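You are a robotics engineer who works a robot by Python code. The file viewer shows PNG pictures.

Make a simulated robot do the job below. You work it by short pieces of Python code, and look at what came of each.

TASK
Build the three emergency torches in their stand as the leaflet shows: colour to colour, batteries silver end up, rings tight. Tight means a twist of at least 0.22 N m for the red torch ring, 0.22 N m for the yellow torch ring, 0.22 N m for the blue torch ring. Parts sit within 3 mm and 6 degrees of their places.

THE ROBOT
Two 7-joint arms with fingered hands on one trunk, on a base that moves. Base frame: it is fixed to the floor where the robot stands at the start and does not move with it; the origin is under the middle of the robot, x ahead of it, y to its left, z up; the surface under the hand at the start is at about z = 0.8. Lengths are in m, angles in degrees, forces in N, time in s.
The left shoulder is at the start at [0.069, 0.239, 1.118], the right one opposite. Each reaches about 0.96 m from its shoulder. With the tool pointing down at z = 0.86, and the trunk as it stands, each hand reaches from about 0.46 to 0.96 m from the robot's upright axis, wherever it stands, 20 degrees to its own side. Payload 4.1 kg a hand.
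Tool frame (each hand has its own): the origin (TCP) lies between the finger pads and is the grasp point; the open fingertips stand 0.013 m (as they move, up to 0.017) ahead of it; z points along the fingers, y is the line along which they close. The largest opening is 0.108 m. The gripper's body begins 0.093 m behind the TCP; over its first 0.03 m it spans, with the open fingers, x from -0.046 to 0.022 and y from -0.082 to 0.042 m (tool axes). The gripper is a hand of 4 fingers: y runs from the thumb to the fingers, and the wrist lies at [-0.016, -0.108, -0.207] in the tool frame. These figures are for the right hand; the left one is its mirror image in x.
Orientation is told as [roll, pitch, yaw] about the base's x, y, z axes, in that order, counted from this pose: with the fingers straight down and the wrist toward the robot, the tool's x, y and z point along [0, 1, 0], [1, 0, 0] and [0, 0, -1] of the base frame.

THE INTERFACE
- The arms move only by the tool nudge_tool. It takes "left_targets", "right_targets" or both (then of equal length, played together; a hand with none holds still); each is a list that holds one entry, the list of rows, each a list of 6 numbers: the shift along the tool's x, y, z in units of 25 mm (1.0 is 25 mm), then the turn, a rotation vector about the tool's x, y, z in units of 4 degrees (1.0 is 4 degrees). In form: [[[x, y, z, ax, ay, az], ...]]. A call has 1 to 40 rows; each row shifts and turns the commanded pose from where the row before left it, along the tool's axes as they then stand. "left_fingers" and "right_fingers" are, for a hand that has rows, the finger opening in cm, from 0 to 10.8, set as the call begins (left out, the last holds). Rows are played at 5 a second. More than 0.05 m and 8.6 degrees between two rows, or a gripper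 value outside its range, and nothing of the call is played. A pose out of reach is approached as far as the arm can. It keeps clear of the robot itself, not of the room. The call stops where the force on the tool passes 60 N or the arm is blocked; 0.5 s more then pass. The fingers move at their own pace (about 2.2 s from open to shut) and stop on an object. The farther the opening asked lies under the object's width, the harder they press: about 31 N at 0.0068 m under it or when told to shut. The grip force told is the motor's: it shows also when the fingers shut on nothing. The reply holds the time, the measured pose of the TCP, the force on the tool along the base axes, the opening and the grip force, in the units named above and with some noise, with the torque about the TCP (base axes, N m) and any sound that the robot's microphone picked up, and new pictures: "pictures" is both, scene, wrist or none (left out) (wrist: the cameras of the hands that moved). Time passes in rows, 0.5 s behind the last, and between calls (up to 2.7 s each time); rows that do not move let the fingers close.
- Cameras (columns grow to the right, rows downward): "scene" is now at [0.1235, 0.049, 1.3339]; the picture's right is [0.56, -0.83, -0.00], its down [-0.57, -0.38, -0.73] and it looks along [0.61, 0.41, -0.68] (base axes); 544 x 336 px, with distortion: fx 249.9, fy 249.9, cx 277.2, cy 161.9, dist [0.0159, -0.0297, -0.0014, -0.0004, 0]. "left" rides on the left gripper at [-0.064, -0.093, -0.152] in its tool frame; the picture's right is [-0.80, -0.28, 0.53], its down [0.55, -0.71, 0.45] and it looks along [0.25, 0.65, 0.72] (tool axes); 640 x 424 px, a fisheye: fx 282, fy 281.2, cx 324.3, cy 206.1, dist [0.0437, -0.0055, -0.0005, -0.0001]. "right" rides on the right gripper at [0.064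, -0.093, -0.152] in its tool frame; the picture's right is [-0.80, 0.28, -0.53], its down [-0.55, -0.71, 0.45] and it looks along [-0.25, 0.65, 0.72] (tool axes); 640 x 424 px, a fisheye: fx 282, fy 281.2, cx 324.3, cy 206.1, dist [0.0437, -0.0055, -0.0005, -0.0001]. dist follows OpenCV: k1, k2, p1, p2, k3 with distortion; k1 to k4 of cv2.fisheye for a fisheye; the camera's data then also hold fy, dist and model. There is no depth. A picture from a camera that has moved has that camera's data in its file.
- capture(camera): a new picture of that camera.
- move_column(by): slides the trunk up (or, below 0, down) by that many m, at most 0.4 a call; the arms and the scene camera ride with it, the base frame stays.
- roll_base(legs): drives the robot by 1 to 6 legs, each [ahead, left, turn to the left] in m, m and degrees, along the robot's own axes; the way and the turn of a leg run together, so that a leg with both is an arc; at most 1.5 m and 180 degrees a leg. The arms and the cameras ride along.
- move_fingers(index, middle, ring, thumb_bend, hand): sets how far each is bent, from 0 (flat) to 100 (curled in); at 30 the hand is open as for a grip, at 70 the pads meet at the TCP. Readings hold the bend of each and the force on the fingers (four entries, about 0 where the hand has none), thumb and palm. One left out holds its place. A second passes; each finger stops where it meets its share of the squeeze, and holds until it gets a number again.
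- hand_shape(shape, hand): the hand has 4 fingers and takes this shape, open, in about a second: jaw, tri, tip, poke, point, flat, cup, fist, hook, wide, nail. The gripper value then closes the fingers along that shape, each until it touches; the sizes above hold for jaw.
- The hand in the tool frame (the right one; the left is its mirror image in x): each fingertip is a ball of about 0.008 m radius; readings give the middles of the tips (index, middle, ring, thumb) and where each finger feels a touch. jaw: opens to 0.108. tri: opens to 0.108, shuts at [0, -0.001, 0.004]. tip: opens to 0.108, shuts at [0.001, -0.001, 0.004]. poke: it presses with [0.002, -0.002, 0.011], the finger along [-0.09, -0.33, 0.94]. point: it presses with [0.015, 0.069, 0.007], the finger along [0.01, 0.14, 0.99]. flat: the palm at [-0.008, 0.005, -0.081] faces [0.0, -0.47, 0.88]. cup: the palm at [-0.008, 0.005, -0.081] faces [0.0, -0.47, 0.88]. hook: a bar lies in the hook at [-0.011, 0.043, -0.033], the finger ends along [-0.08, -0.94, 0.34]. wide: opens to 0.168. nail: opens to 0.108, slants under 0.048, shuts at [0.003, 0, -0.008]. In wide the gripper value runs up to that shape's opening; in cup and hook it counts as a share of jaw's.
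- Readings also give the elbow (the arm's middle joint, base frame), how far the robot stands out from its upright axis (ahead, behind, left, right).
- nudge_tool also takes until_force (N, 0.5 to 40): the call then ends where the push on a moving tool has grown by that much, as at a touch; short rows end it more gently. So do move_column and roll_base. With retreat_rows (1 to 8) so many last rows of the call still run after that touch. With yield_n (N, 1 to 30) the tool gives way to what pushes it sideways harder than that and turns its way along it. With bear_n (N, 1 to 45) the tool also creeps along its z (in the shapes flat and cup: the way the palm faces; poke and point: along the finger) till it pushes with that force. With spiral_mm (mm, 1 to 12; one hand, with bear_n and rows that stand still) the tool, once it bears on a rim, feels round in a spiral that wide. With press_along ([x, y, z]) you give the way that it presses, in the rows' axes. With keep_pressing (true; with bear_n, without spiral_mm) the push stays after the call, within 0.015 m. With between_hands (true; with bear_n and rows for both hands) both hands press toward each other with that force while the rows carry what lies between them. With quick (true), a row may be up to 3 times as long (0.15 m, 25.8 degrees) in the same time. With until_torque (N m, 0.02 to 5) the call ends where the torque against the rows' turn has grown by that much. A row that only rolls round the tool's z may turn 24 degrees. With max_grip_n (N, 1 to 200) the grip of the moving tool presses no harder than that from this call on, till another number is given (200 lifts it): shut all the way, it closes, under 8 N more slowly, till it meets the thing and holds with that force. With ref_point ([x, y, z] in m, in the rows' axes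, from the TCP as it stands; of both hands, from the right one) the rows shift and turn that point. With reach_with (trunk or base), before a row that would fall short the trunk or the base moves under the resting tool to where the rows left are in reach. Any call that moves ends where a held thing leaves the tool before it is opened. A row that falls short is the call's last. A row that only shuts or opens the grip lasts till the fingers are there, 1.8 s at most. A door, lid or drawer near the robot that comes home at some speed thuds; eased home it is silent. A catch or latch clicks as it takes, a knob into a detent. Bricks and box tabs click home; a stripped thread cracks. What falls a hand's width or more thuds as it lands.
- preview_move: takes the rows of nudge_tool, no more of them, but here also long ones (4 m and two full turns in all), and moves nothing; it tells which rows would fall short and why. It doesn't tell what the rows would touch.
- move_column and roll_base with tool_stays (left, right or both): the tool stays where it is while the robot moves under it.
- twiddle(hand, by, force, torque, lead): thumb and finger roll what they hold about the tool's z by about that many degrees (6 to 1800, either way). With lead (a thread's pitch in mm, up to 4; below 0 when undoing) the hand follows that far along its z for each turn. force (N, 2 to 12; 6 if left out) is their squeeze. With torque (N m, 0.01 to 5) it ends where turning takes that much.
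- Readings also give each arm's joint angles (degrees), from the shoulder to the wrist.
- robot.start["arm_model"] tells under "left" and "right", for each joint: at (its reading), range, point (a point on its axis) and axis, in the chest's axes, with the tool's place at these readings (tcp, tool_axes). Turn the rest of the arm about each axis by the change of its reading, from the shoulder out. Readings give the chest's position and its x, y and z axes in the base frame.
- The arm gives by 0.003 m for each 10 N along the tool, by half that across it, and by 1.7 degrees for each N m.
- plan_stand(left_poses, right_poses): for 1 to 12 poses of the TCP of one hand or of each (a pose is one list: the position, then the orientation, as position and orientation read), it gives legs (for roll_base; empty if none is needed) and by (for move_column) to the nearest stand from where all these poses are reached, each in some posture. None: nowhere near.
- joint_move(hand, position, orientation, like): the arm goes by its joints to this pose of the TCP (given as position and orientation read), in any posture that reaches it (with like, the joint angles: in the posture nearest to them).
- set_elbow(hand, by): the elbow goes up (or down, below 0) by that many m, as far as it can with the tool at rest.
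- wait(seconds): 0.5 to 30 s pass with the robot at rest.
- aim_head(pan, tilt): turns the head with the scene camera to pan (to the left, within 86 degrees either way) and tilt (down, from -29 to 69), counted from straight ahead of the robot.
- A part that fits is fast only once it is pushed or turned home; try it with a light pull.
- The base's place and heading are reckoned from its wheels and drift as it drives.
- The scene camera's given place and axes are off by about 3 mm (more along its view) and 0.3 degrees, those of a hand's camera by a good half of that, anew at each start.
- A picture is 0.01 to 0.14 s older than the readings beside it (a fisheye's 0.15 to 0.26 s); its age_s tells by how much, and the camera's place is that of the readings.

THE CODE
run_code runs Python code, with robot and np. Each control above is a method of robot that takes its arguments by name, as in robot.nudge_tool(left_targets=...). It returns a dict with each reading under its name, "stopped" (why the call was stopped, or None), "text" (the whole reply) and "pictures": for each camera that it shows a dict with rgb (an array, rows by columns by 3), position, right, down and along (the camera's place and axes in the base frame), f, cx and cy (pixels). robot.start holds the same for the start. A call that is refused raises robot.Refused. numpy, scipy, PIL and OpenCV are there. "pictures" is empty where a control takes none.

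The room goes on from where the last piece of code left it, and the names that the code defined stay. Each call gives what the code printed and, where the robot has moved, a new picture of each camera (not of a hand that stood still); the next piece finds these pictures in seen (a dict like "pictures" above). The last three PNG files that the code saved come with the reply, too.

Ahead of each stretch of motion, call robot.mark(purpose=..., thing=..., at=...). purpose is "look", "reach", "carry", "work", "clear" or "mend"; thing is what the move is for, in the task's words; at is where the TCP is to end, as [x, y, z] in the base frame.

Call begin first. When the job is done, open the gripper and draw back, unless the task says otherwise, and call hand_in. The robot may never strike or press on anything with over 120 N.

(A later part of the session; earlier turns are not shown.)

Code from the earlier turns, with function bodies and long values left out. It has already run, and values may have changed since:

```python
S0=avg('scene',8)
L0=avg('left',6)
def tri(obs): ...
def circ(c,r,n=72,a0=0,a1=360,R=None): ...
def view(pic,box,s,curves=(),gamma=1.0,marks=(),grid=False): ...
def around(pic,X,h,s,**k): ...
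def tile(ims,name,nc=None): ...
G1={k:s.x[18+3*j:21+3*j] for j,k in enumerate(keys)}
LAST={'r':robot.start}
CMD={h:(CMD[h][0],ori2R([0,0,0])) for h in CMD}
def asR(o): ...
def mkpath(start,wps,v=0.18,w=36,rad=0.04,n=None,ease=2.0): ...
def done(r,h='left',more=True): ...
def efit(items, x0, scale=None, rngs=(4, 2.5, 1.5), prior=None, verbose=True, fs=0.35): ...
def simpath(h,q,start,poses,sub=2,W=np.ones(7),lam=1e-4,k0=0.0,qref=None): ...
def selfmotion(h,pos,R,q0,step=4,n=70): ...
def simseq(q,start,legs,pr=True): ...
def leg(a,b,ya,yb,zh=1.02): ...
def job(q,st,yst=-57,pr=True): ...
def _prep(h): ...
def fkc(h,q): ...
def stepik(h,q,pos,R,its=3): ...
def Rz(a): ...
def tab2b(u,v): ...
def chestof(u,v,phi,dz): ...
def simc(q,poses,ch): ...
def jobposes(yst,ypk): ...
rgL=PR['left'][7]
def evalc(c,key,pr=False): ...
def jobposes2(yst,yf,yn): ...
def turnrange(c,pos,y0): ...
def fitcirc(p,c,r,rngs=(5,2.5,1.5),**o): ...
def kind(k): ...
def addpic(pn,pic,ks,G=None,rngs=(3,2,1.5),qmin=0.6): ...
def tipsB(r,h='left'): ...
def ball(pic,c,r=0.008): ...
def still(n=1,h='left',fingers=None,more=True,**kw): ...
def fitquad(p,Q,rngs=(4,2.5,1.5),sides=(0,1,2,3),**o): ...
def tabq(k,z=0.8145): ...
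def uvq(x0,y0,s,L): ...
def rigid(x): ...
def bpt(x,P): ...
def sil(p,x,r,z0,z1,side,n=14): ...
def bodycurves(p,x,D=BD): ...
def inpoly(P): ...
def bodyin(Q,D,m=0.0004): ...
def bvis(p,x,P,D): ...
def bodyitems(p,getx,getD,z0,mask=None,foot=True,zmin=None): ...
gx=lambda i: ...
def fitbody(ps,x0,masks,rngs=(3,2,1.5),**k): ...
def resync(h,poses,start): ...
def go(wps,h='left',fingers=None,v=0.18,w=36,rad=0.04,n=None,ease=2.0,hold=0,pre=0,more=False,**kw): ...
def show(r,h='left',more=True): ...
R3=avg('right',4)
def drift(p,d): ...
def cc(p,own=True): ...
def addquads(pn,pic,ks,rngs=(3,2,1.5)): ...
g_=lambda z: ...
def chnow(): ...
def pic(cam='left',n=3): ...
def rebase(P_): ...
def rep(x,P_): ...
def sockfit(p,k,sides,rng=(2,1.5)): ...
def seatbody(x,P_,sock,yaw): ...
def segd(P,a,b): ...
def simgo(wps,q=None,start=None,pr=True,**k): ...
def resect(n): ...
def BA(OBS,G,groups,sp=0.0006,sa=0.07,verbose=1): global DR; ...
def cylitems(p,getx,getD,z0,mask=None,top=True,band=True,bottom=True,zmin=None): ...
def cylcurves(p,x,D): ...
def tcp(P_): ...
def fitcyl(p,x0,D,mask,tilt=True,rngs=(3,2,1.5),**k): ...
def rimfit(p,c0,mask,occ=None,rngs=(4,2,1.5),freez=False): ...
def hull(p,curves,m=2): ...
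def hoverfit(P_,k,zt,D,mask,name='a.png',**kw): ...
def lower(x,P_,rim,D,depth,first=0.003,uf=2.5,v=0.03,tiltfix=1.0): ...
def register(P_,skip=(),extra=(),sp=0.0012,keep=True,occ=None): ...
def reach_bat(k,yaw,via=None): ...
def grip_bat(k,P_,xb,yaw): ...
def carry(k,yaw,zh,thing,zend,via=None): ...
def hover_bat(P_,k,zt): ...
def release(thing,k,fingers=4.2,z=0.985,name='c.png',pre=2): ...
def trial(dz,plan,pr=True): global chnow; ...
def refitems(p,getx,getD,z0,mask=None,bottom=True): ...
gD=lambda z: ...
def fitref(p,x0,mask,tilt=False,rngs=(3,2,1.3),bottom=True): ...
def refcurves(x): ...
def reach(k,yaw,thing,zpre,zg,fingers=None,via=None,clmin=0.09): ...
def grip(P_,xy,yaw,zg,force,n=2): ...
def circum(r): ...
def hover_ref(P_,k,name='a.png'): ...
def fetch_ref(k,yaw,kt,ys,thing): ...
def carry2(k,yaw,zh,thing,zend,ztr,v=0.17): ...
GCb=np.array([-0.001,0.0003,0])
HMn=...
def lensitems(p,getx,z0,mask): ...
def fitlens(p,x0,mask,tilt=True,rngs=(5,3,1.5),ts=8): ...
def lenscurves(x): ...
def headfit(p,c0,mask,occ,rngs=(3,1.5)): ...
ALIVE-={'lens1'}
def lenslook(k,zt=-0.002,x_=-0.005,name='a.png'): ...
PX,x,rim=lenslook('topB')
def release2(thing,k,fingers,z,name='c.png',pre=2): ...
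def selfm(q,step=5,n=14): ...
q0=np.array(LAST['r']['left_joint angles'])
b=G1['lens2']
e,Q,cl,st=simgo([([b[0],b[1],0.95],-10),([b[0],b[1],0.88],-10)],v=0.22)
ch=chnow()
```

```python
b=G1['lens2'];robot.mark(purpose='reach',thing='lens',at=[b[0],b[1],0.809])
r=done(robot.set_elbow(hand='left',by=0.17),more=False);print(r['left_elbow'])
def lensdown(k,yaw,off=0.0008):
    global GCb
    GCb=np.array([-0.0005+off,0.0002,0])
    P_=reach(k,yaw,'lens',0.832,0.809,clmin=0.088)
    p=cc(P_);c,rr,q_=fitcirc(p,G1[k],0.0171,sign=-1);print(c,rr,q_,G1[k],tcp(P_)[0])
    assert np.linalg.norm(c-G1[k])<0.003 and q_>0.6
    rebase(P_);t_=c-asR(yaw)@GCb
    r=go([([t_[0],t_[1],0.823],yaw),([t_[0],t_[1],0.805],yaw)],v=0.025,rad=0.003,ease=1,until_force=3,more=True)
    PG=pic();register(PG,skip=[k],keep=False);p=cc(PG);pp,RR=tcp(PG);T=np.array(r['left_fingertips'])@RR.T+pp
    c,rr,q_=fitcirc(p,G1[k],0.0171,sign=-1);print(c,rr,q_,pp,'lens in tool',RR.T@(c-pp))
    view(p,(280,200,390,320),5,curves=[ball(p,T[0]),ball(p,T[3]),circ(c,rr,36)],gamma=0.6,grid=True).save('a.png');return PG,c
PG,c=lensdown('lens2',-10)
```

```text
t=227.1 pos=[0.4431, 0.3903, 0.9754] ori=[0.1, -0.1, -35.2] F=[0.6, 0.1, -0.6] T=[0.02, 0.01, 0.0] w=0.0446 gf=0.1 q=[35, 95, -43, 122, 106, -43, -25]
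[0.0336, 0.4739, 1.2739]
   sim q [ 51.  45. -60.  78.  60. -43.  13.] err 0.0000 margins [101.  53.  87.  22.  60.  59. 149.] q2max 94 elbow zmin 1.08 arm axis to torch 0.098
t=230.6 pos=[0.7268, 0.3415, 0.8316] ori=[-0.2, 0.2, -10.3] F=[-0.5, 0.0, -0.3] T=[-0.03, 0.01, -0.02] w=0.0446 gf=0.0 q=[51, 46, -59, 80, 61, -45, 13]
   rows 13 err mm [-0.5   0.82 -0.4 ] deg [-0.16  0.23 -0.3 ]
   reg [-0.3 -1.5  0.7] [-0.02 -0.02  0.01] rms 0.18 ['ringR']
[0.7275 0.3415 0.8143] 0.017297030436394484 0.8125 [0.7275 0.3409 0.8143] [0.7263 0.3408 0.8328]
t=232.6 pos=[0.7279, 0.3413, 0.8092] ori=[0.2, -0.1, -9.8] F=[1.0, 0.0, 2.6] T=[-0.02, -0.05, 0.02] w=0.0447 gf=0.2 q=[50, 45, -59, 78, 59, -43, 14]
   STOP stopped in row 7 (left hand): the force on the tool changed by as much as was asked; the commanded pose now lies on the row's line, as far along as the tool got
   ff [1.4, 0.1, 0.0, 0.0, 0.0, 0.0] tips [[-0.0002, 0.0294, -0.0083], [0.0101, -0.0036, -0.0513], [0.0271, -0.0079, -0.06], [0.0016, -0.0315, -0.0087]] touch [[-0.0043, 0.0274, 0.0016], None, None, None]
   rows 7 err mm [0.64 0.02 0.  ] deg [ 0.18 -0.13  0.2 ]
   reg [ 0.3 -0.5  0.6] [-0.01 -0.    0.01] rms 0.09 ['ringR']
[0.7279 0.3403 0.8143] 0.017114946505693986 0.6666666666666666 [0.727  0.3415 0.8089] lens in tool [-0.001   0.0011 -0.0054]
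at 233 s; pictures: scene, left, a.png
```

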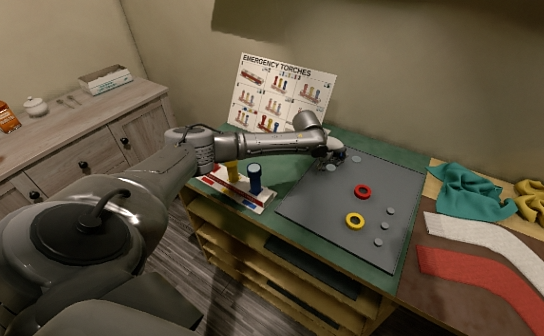

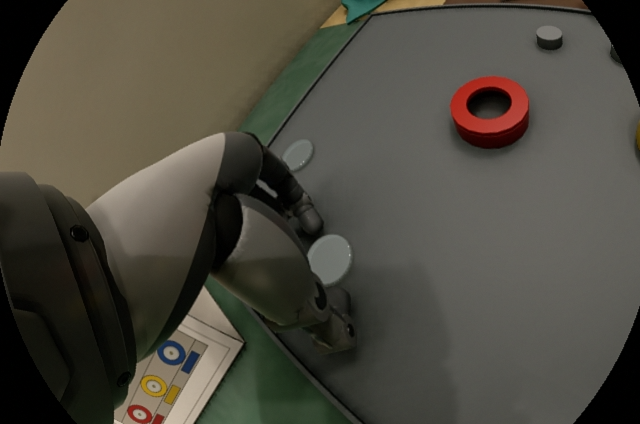

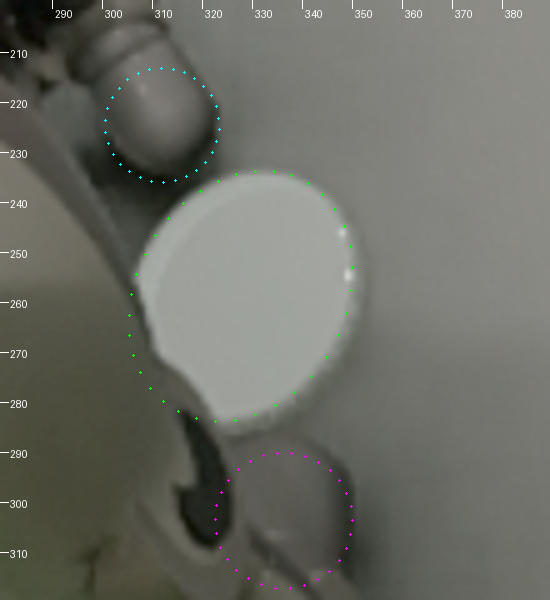

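```python
def lensshut(k,dx):
    rows=[[dx/0.025,0,0,0,0,0],[0]*6,[0]*6]
    r=done(robot.nudge_tool(left_targets=[rows],left_fingers=0,max_grip_n=5,bear_n=3))
    PG=pic();register(PG,skip=[k],keep=False);p=cc(PG);pp,RR=tcp(PG);T=np.array(r['left_fingertips'])@RR.T+pp
    x=fitlens(p,np.r_[pp+RR@[0,0,-0.0048],0,0,0],HMn,tilt=False);print(pp,'lens in tool',RR.T@(x[:3]-pp))
    view(p,(280,200,390,320),5,curves=[ball(p,T[0]),ball(p,T[3])]+lenscurves(x),gamma=0.6,grid=True).save('a.png');return PG,r
PG,r=lensshut('lens2',-0.0015)
```

```text
t=233.7 pos=[0.727, 0.3395, 0.8095] ori=[0.2, 0.0, -9.8] F=[0.2, -0.4, 0.7] T=[-0.01, -0.02, 0.0] w=0.0274 gf=4.7 q=[50, 45, -59, 78, 58, -44, 14]
   ff [2.0, 0.1, 0.0, 0.0, 1.1, 0.0] tips [[-0.0007, 0.0213, -0.0078], [0.0101, -0.0036, -0.0513], [0.0271, -0.0079, -0.06], [-0.0001, -0.0242, -0.0091]] touch [[-0.002, 0.0161, -0.0026], None, None, [0.0033, -0.018, -0.002]]
   extra {'left_mean force': [0.54, 0.23, 0.67]}
   reg [-0.1  0.1 -0.1] [ 0.  0. -0.] rms 0.02 ['ringR']
   fit n=24 med=0.17 in=0.88
[0.7261 0.3406 0.8104] lens in tool [ 0.0021  0.0015 -0.0048]
at 234 s; pictures: scene, left, a.png
```

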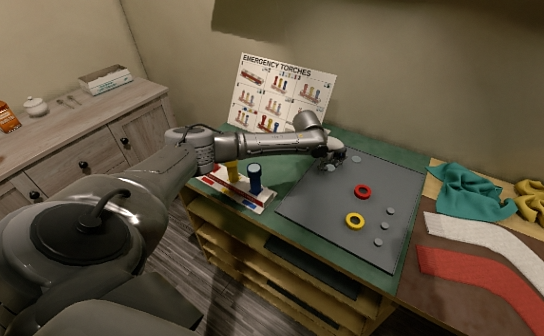

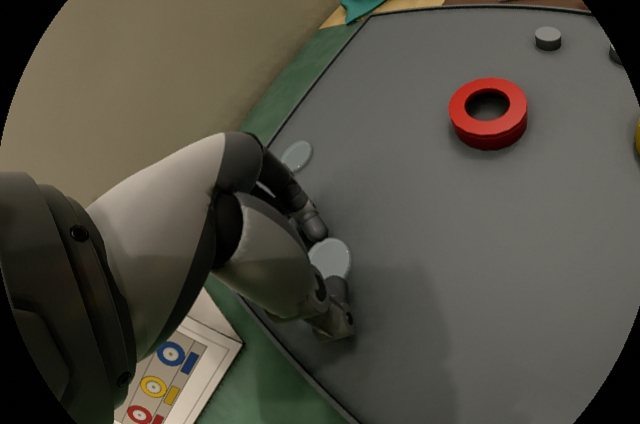

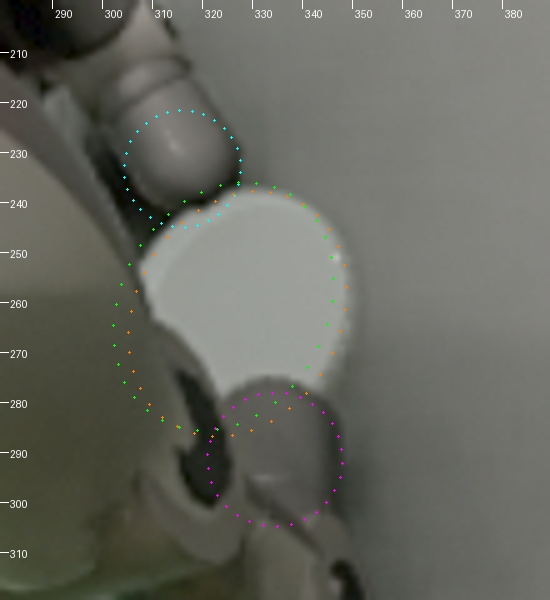

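```python
r=still(3,bear_n=3)
PG=pic();register(PG,skip=['lens2'],keep=False);rebase(PG);c0=CMD['left'][0];s=G1['topY']
p=cc(PG);pp,RR=tcp(PG);c,rr,q_=fitcirc(p,G1['lens2'],0.0171,sign=-1);print('lens in tool',RR.T@(c-pp),q_)
robot.mark(purpose='carry',thing='lens into the yellow torch',at=[s[0],s[1],0.944])
r=go([(c0+[0,0,0.028],-10)],n=5,ease=1.5,more=True)
PU=pic();p=cc(PU);pp,RR=tcp(PU)
x=fitlens(p,np.r_[pp+RR@[0,0,-0.0025],0,0,0],HMn);print('lens in tool',RR.T@(x[:3]-pp),np.degrees(x[3:5]))
view(p,(280,200,390,320),6,curves=lenscurves(x),gamma=0.6,grid=True).save('a.png')
```

```text
t=234.5 pos=[0.7276, 0.3395, 0.8088] ori=[0.3, 0.0, -9.8] F=[0.1, -0.9, 3.3] T=[-0.01, 0.04, -0.04] w=0.028 gf=4.9 q=[50, 45, -59, 78, 58, -44, 14]
   ff [5.5, 0.1, 0.0, 0.0, 6.0, 0.0] tips [[-0.0018, 0.0209, -0.0078], [0.0091, -0.0038, -0.059], [0.0266, -0.0074, -0.0678], [-0.0004, -0.0235, -0.0089]] touch [[0.0009, 0.0168, -0.0012], None, None, [0.0026, -0.0183, -0.0015]]
   extra {'left_mean force': [0.17, 0.17, 2.54]}
   reg [0.5 0.2 0.2] [-0.    0.01  0.  ] rms 0.05 ['ringR']
lens in tool [ 0.0008 -0.0007 -0.005 ] 0.4583333333333333
t=236.0 pos=[0.7285, 0.3407, 0.836] ori=[-0.3, -0.1, -10.1] F=[0.8, 0.0, 0.0] T=[0.02, -0.02, 0.0] w=0.0274 gf=5.0 q=[51, 46, -58, 81, 61, -46, 14]
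   ff [4.2, 0.1, 0.0, 0.1, 4.4, 0.0] tips [[-0.0018, 0.0209, -0.0078], [0.0092, -0.003, -0.0607], [0.0271, -0.0045, -0.0689], [-0.0004, -0.0235, -0.0089]] touch [[0.002, 0.0169, -0.0008], None, None, [0.0036, -0.0175, -0.0011]]
   rows 5 err mm [ 1.91  0.69 -1.32] deg [-0.31 -0.05 -0.1 ]
   fit n=29 med=0.15 in=0.97
lens in tool [ 0.0014  0.     -0.0025] [-3.2416 -6.514 ]
at 236 s; pictures: scene, left, a.png
```

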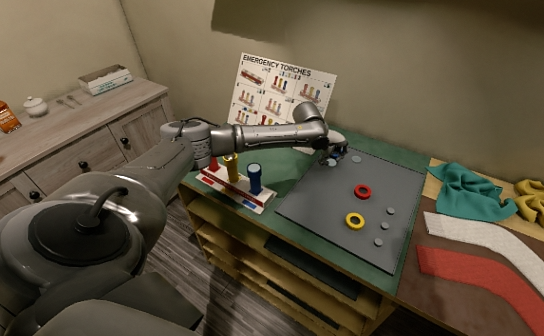

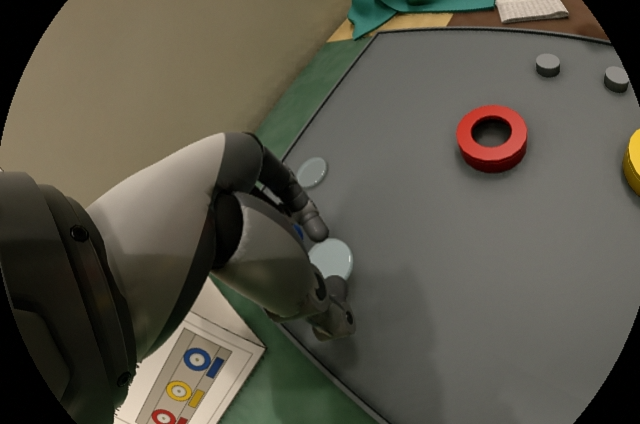

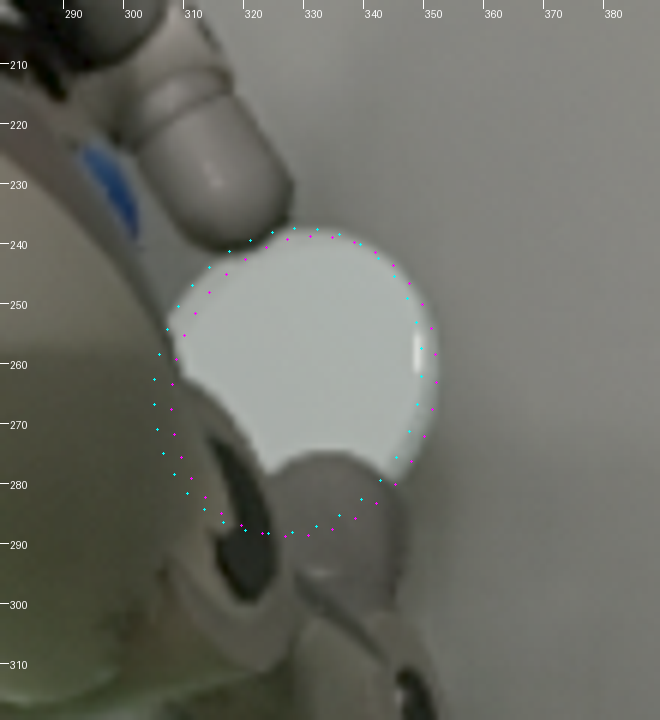

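```python
ALIVE-={'lens2'};GCb=np.array([0.001,0,0])
PH=carry2('topY',-35,0.953,'lens into the yellow torch',0.944,0.98,v=0.21)
T=LAST['r'].get('left_touch');xg=(T[0][0]+T[3][0])/2
PX,x,rim=lenslook('topY',zt=-0.003,x_=xg-0.001)
```

```text
sim q [ 26.  97. -39. 111. 120. -45. -47.] err 0.0000 margins [ 92.  49.  89.  32.  43.  61. 125.] q2max 98 elbow zmin 1.09 arm axis to torch 0.124
t=240.0 pos=[0.408, 0.4684, 0.9502] ori=[-0.1, 0.1, -35.0] F=[0.2, -0.4, -0.3] T=[0.0, 0.03, 0.02] w=0.0274 gf=2.6 q=[24, 96, -37, 110, 119, -45, -46]
   ff [2.8, 0.1, 0.0, 0.0, 2.7, 0.1] tips [[0.0001, 0.021, -0.0081], [0.0099, -0.0029, -0.0576], [0.027, -0.0061, -0.0668], [-0.0004, -0.0235, -0.0089]] touch [[0.0019, 0.0169, 0.0], None, None, [0.0031, -0.0181, -0.0017]]
   rows 14 err mm [ 2.17  0.38 -2.8 ] deg [-0.02  0.14  0.  ]
   reg [-0.7  0.2 -0.2] [ 0.01 -0.01  0.01] rms 0.41 ['ringY', 'tB', 'tR', 'tY']
   fit n=34 med=0.19 in=0.85
   fit n=79 med=0.23 in=0.91
   reg [-0.7  0.  -0.1] [ 0.03 -0.01 -0.  ] rms 0.40 ['ringY', 'tB', 'tR', 'tY', 'topY']
   fit n=33 med=0.19 in=0.85
   fit n=78 med=0.22 in=0.92
   tcp [0.4062 0.4681 0.9508] lens in tool [-0.0002 -0.0012 -0.003 ] tilt [  9.2 -10.1] lens [0.4051 0.4686 0.9538] rim [0.4064 0.4689 0.9435] shift mm [1.27 0.31]
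at 240 s; pictures: scene, left, a.png
```

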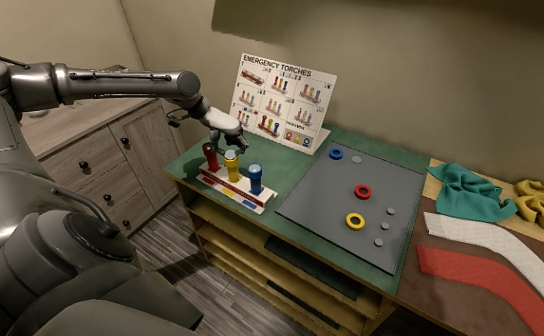

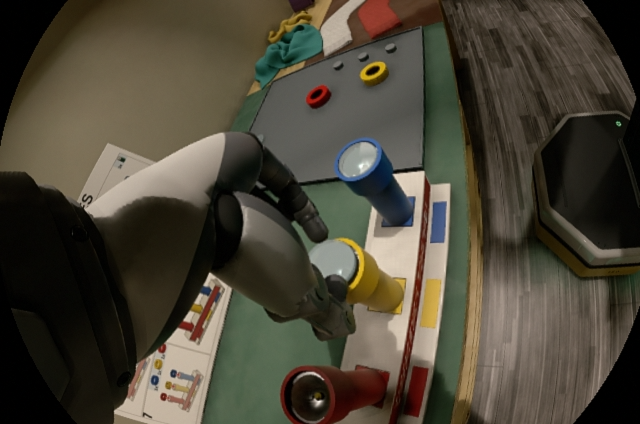

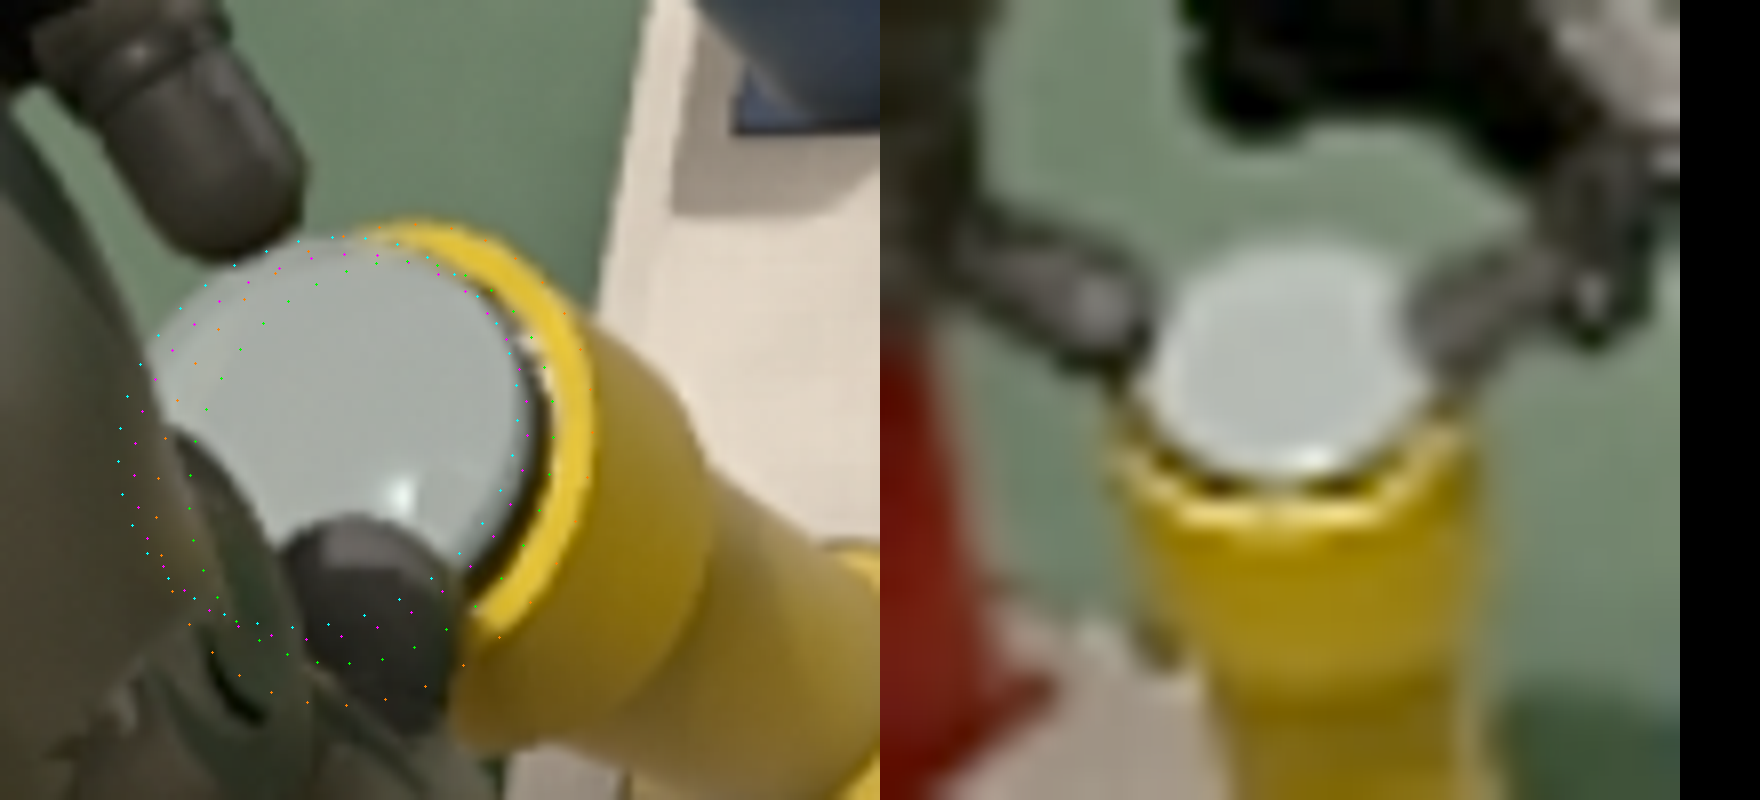

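```python
rebase(PX);c0,Rc_=CMD['left']
r=go([(c0+[0.0001,-0.0003,-0.002],Rc_),(c0+[0.0001,-0.0003,-0.010],Rc_)],rad=0.001,v=0.016,ease=1,until_force=2,more=True)
PX,x,rim=lenslook('topY',zt=-0.002,x_=0.0)
```

```text
t=241.5 pos=[0.4081, 0.4699, 0.9422] ori=[-0.2, 0.0, -35.0] F=[-0.5, -0.2, 1.5] T=[0.0, -0.06, 0.01] w=0.028 gf=3.0 q=[24, 95, -37, 110, 118, -45, -46]
   STOP stopped in row 5 (left hand): the force on the tool changed by as much as was asked; the commanded pose now lies on the row's line, as far along as the tool got
   ff [3.7, 0.1, 0.0, 0.1, 2.7, 0.1] tips [[0.0001, 0.021, -0.0081], [0.0099, -0.0029, -0.0576], [0.027, -0.0061, -0.0668], [-0.0004, -0.0235, -0.0089]] touch [[-0.0002, 0.0167, -0.0005], None, None, [0.0019, -0.0182, -0.0007]]
   rows 5 err mm [1.83 2.14 0.  ] deg [-0.06  0.03  0.02]
   reg [ 1.1  0.8 -0.2] [0.06 0.03 0.01] rms 0.44 ['ringY', 'tB', 'tR', 'tY']
   fit n=36 med=0.18 in=0.94
   fit n=76 med=0.21 in=0.92
   reg [ 1.   0.5 -0.2] [ 0.09  0.05 -0.03] rms 0.47 ['ringY', 'tB', 'tR', 'tY', 'topY']
   fit n=36 med=0.18 in=0.94
   fit n=76 med=0.20 in=0.92
   tcp [0.4076 0.4683 0.943 ] lens in tool [ 0.0008  0.0008 -0.002 ] tilt [10.2 -1.4] lens [0.4087 0.4685 0.945 ] rim [0.4064 0.469  0.9435] shift mm [-2.32  0.53]
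at 242 s; pictures: scene, left, a.png
```

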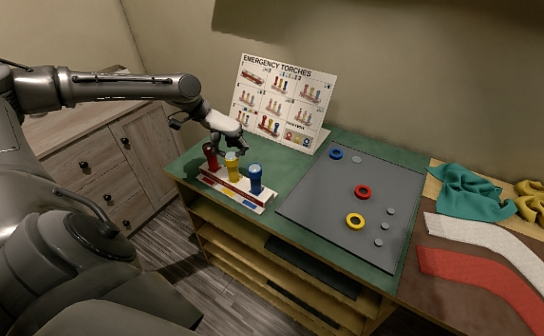

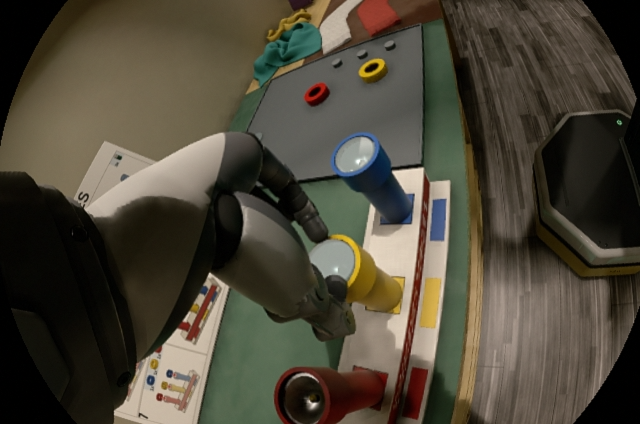

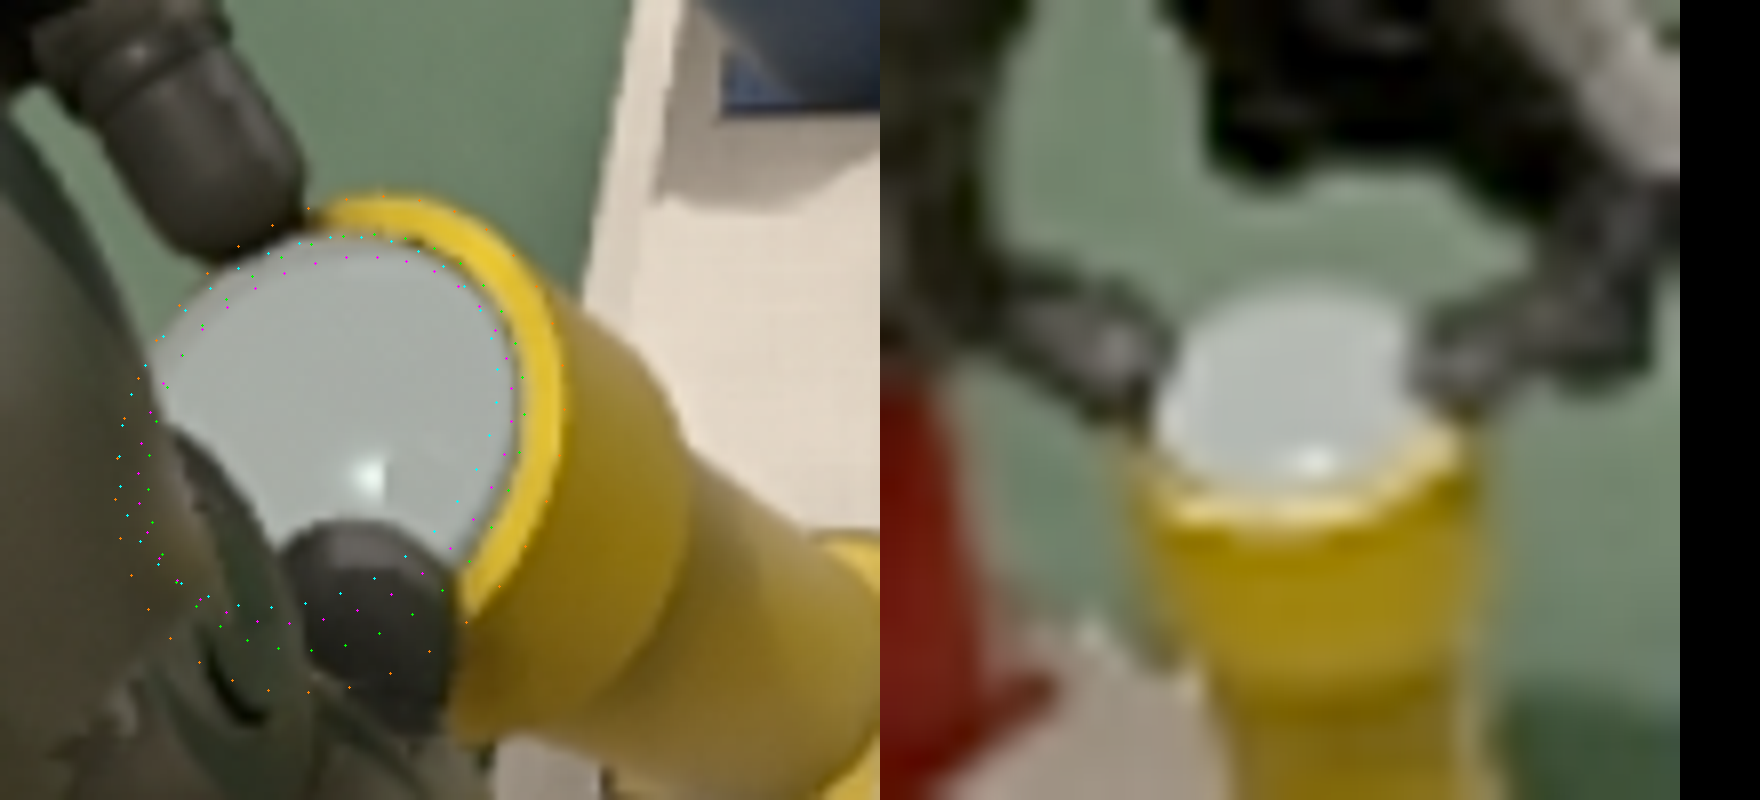

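```python
c0,Rc_=CMD['left']
r=go([(c0+[-0.0011,-0.0002,0.0003],Rc_)],n=1,ease=0.5,more=True)
PX,x,rim=lenslook('topY',zt=-0.002,x_=0.0)
pp,RR=tcp(PX);e=(pp+RR@np.array([0.0001,-0.0006,-0.002])-rim);print('offset in tool mm',(RR.T@e*1e3).round(2))
if np.linalg.norm(e[:2])<0.0008:
    rebase(PX);PY4=release2('lens in the yellow torch','topY',4.4,0.975)
```

```text
t=242.1 pos=[0.4065, 0.4689, 0.9428] ori=[-0.2, 0.0, -35.0] F=[1.0, 0.4, -0.3] T=[-0.03, -0.02, -0.03] w=0.0274 gf=2.6 q=[24, 96, -37, 110, 118, -45, -46]
   ff [3.3, 0.0, 0.0, 0.1, 2.3, 0.0] tips [[0.0001, 0.021, -0.0081], [0.0099, -0.0029, -0.0576], [0.027, -0.0061, -0.0668], [-0.0004, -0.0235, -0.0089]] touch [[0.0007, 0.0169, 0.0002], None, None, [0.002, -0.018, -0.0006]]
   rows 1 err mm [1.33 1.34 0.3 ] deg [-0.06  0.03  0.02]
   reg [ 2.4 -1.3 -0.3] [-0.02  0.05  0.04] rms 0.45 ['ringY', 'tB', 'tR', 'tY']
   fit n=39 med=0.22 in=0.85
   fit n=40 med=0.27 in=0.88
   reg [ 2.4 -1.6 -0.1] [0.01 0.06 0.01] rms 0.48 ['ringY', 'tB', 'tR', 'tY', 'topY']
   fit n=39 med=0.23 in=0.85
   fit n=36 med=0.27 in=0.86
   tcp [0.4067 0.4682 0.9435] lens in tool [-0.0039 -0.0004 -0.002 ] tilt [-15.9  -8.3] lens [0.4041 0.4652 0.9455] rim [0.4063 0.469  0.9435] shift mm [2.14 3.76]
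offset in tool mm [-0.35  0.21 -2.03]
t=244.2 pos=[0.4079, 0.4674, 0.9751] ori=[-0.1, -0.1, -35.1] F=[-0.5, -0.2, 0.4] T=[0.0, 0.0, 0.04] w=0.0438 gf=0.0 q=[25, 98, -35, 111, 121, -47, -46]
   rows 6 err mm [ 1.24 -0.77  0.1 ] deg [ 0.02 -0.21 -0.05]
   reg [ 0.3 -0.7 -5.5] [ 0.02 -0.01 -0.  ] rms 0.58 ['ringY', 'tB', 'tR', 'tY']
at 244 s; pictures: scene, left, a.png, c.png
```

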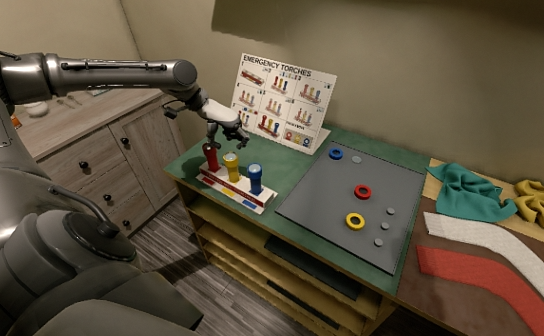

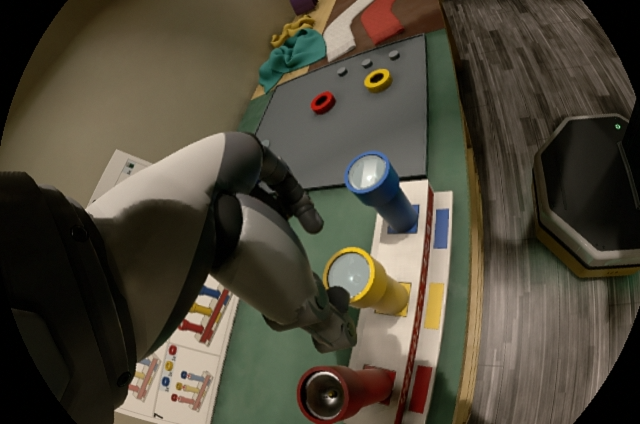

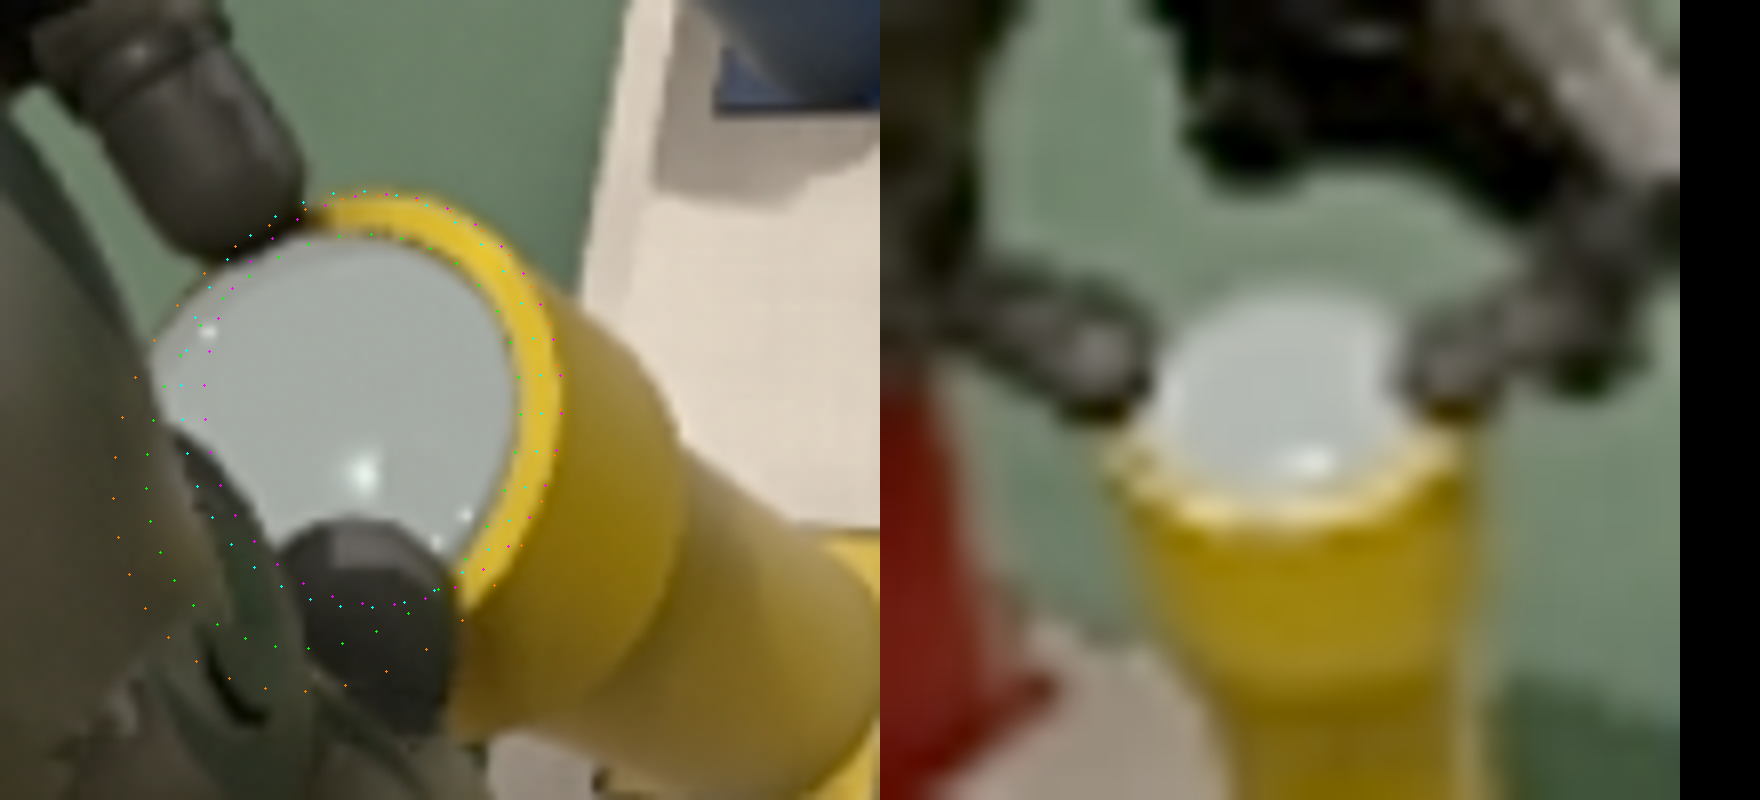

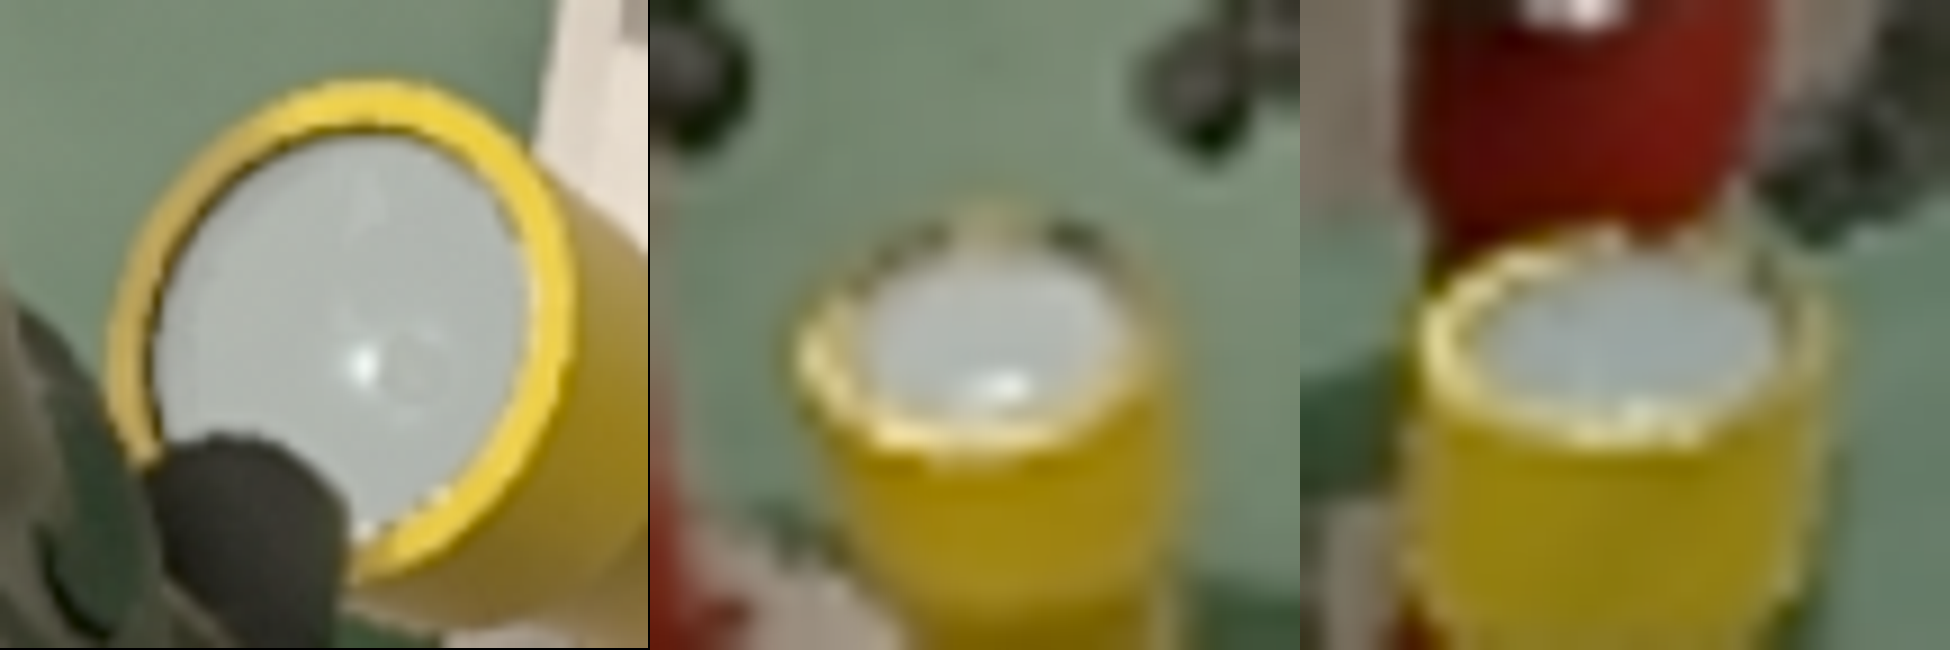

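```python
PG,c=lensdown('lens3',5,off=0.0012)
```

```text
sim q [ 61.  25. -61.  47.  55. -42.  22.] err 0.0000 margins [ 92.  48.  86.  33.  45.  59. 129.] q2max 97 elbow zmin 1.08 arm axis to torch 0.151
t=248.2 pos=[0.8367, 0.3142, 0.8338] ori=[0.1, -0.1, 4.8] F=[-0.1, 0.5, -0.2] T=[-0.04, 0.01, 0.0] w=0.044 gf=0.0 q=[61, 28, -60, 53, 53, -45, 24]
   rows 16 err mm [ 0.02 -2.51  1.8 ] deg [ 0.11 -0.09 -0.2 ]
[0.8356 0.3166 0.8143] 0.017185290728201536 0.8125 [0.8368 0.3174 0.8143] [0.835  0.315  0.8335]
t=250.2 pos=[0.8365, 0.318, 0.8092] ori=[0.0, -0.1, 4.8] F=[0.4, 0.1, -0.5] T=[0.01, 0.0, 0.0] w=0.0441 gf=0.0 q=[60, 26, -60, 48, 53, -43, 22]
   STOP stopped in row 7 (left hand): the force on the tool changed by as much as was asked; the commanded pose now lies on the row's line, as far along as the tool got
   ff [0.1, 0.1, 0.0, 0.0, 0.0, 0.0] tips [[-0.0005, 0.0296, -0.0084], [0.0098, -0.0036, -0.0512], [0.0271, -0.0069, -0.0599], [0.0002, -0.03, -0.0093]] touch None
   rows 7 err mm [1.07 2.07 0.  ] deg [ 0.01 -0.1  -0.2 ]
[0.838  0.3159 0.8143] 0.017307281230153692 0.6041666666666666 [0.8352 0.3159 0.8104] lens in tool [-0.0002  0.0028 -0.0039]
at 250 s; pictures: scene, left, a.png
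```

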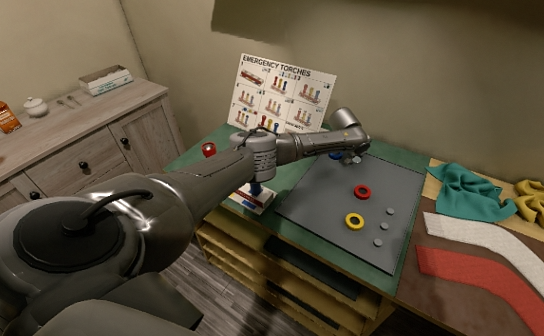

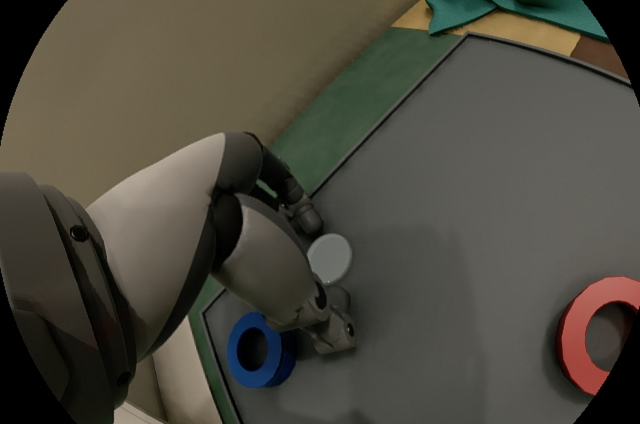

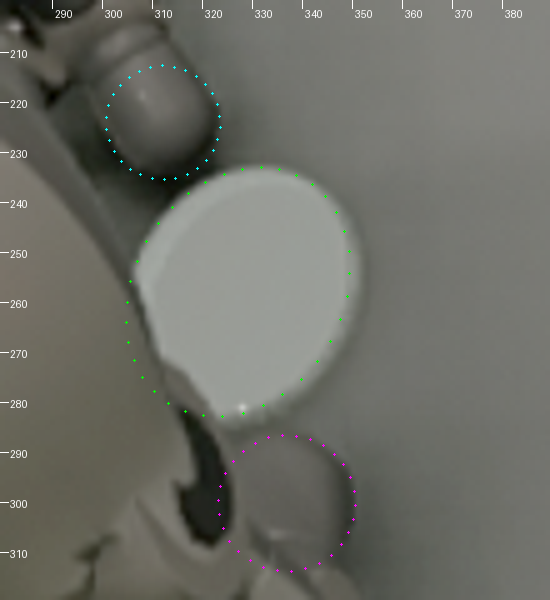

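```python
rows=[[-0.0009/0.025,0.0015/0.025,0,0,0,0]]+[[0]*6]*6
r=done(robot.nudge_tool(left_targets=[rows],left_fingers=0,max_grip_n=5,bear_n=3))
PG=pic();rebase(PG);c0=CMD['left'][0];s=G1['topR']
T=r.get('left_touch');assert T and T[0] and T[3] and r['left_grip_width']>0.024
robot.mark(purpose='carry',thing='lens into the red torch',at=[s[0],s[1],0.944])
r=go([(c0+[0,0,0.028],5)],n=5,ease=1.5,more=True)
PU=pic();p=cc(PU);pp,RR=tcp(PU)
x=fitlens(p,np.r_[pp+RR@[0,0,-0.0025],0,0,0],HMn);print('lens in tool',RR.T@(x[:3]-pp),np.degrees(x[3:5]))
view(p,(280,200,390,320),6,curves=lenscurves(x),gamma=0.6,grid=True).save('a.png')
```

```text
t=252.1 pos=[0.8393, 0.3155, 0.8084] ori=[0.1, -0.1, 4.8] F=[-0.4, -0.9, 1.6] T=[-0.01, 0.04, -0.01] w=0.0284 gf=5.1 q=[61, 25, -60, 47, 54, -42, 22]
   ff [4.5, 0.0, 0.1, 0.1, 4.6, 0.0] tips [[-0.0025, 0.0207, -0.0078], [0.0083, -0.0044, -0.0607], [0.0271, -0.0064, -0.0683], [0.0003, -0.0232, -0.008]] touch [[-0.0002, 0.0177, -0.0033], None, None, [0.0015, -0.0181, -0.0025]]
   extra {'left_mean force': [0.48, 0.02, 1.8]}
t=253.6 pos=[0.8402, 0.3162, 0.835] ori=[0.1, -0.2, 5.3] F=[-0.2, 0.2, 0.3] T=[0.01, 0.03, 0.03] w=0.028 gf=3.8 q=[61, 27, -59, 52, 52, -46, 24]
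   ff [3.1, 0.0, 0.0, 0.0, 2.9, 0.1] tips [[-0.0004, 0.0205, -0.0084], [0.0096, -0.0031, -0.0579], [0.0265, -0.0077, -0.0662], [0.0003, -0.0232, -0.008]] touch [[-0.0003, 0.017, -0.0017], None, None, [0.0007, -0.0184, -0.0015]]
   rows 5 err mm [ 2.89 -0.98 -2.66] deg [ 0.12 -0.19  0.3 ]
   fit n=38 med=0.08 in=1.00
lens in tool [ 0.0002  0.0005 -0.0025] [-2.2056 -2.2052]
at 254 s; pictures: scene, left, a.png
```

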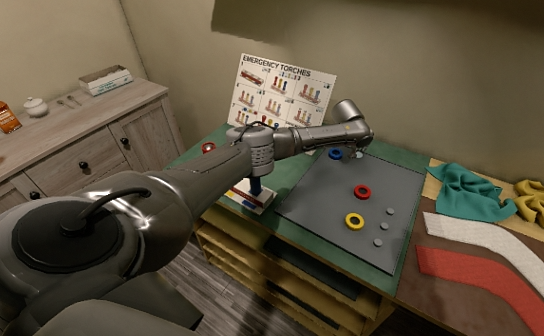

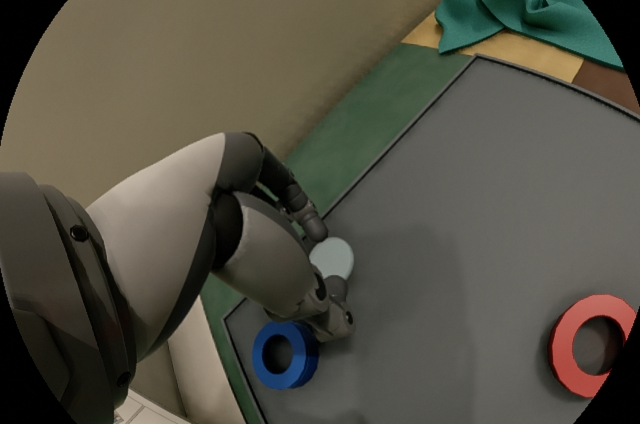

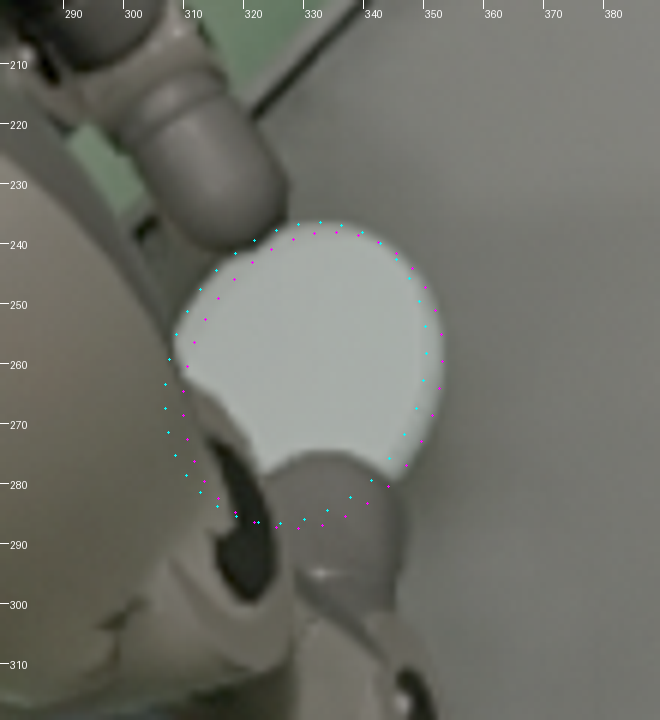

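```python
Lbr,e1=tri([(cc(S0),(155+988/8-.5,25+860/8-.5)),(cc(L0),(190+928/4.5-.5,70+517/4.5-.5)),(cc(R3),(70+728/5-.5,288/5-.5))])
Ltr,e2=tri([(cc(S0),(155+1056/8-.5,25+122/8-.5)),(cc(L0),(190+423/4.5-.5,70+66/4.5-.5))])
print(Lbr,e1,Ltr,e2)
ul_=Rz(20.6)@np.array([0,1,0]);LEAF=np.array([Lbr+(Ltr-Lbr)*a+ul_*b_ for a in np.linspace(0,1,30) for b_ in np.linspace(0,0.41,42)])
def handclear(poses):
    m=9
    for p_,R_ in poses:
        Q=(LEAF-p_)@R_
        for lo,hi in (([-0.025,-0.07,-0.093],[0.051,0.07,0.012]),([-0.09,-0.17,-0.26],[0.07,0.045,-0.093])):
            m=min(m,np.linalg.norm(np.maximum(np.maximum(np.array(lo)-Q,Q-np.array(hi)),0),axis=1).min())
    return m
c0=CMD['left'][0];t_=G1['topR']
for via in ([0.66,0.41],[0.66,0.35],[0.64,0.33]):
    wps=[([c0[0],c0[1],0.92],5),([via[0],via[1],0.98],-8),([t_[0],t_[1],0.98],-35),([t_[0],t_[1],0.953],-35)]
    print(via,handclear(mkpath(CMD['left'],wps,v=0.1)),end='');simgo(wps)
b=G1['ringB']
for y in (-40,-20,0,20,40): print(y,handclear([(np.r_[b[:2],z_],asR(y)) for z_ in (0.82,0.87,0.92,0.97)]))
```

```text
[0.7202 0.4369 0.808 ] [[-0.1, 0.0], [-0.1, -0.3], [-0.1, 0.1]] [0.8584 0.4947 1.0665] [[0.0, -0.0], [0.0, 0.0]]
[0.66, 0.41] 0.039699369156873686   sim q [ 18.  95. -29.  94. 128. -56. -62.] err 0.0000 margins [ 84.  51.  88.  41.  35.  57. 110.] q2max 96 elbow zmin 1.09 arm axis to torch 0.156
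[0.66, 0.35] 0.07992334869426716   sim q [ 19.  95. -31.  94. 129. -56. -63.] err 0.0000 margins [ 85.  50.  88.  35.  35.  55. 109.] q2max 97 elbow zmin 1.09 arm axis to torch 0.156
[0.64, 0.33] 0.08072492726518243   sim q [ 20.  96. -32.  94. 129. -55. -63.] err 0.0000 margins [ 86.  50.  88.  31.  34.  54. 109.] q2max 97 elbow zmin 1.09 arm axis to torch 0.156
-40 0.0
-20 0.0
0 0.004394362632583942
20 0.009168425947783984
40 0.0
at 254 s; pictures: none, as the robot has not moved
```

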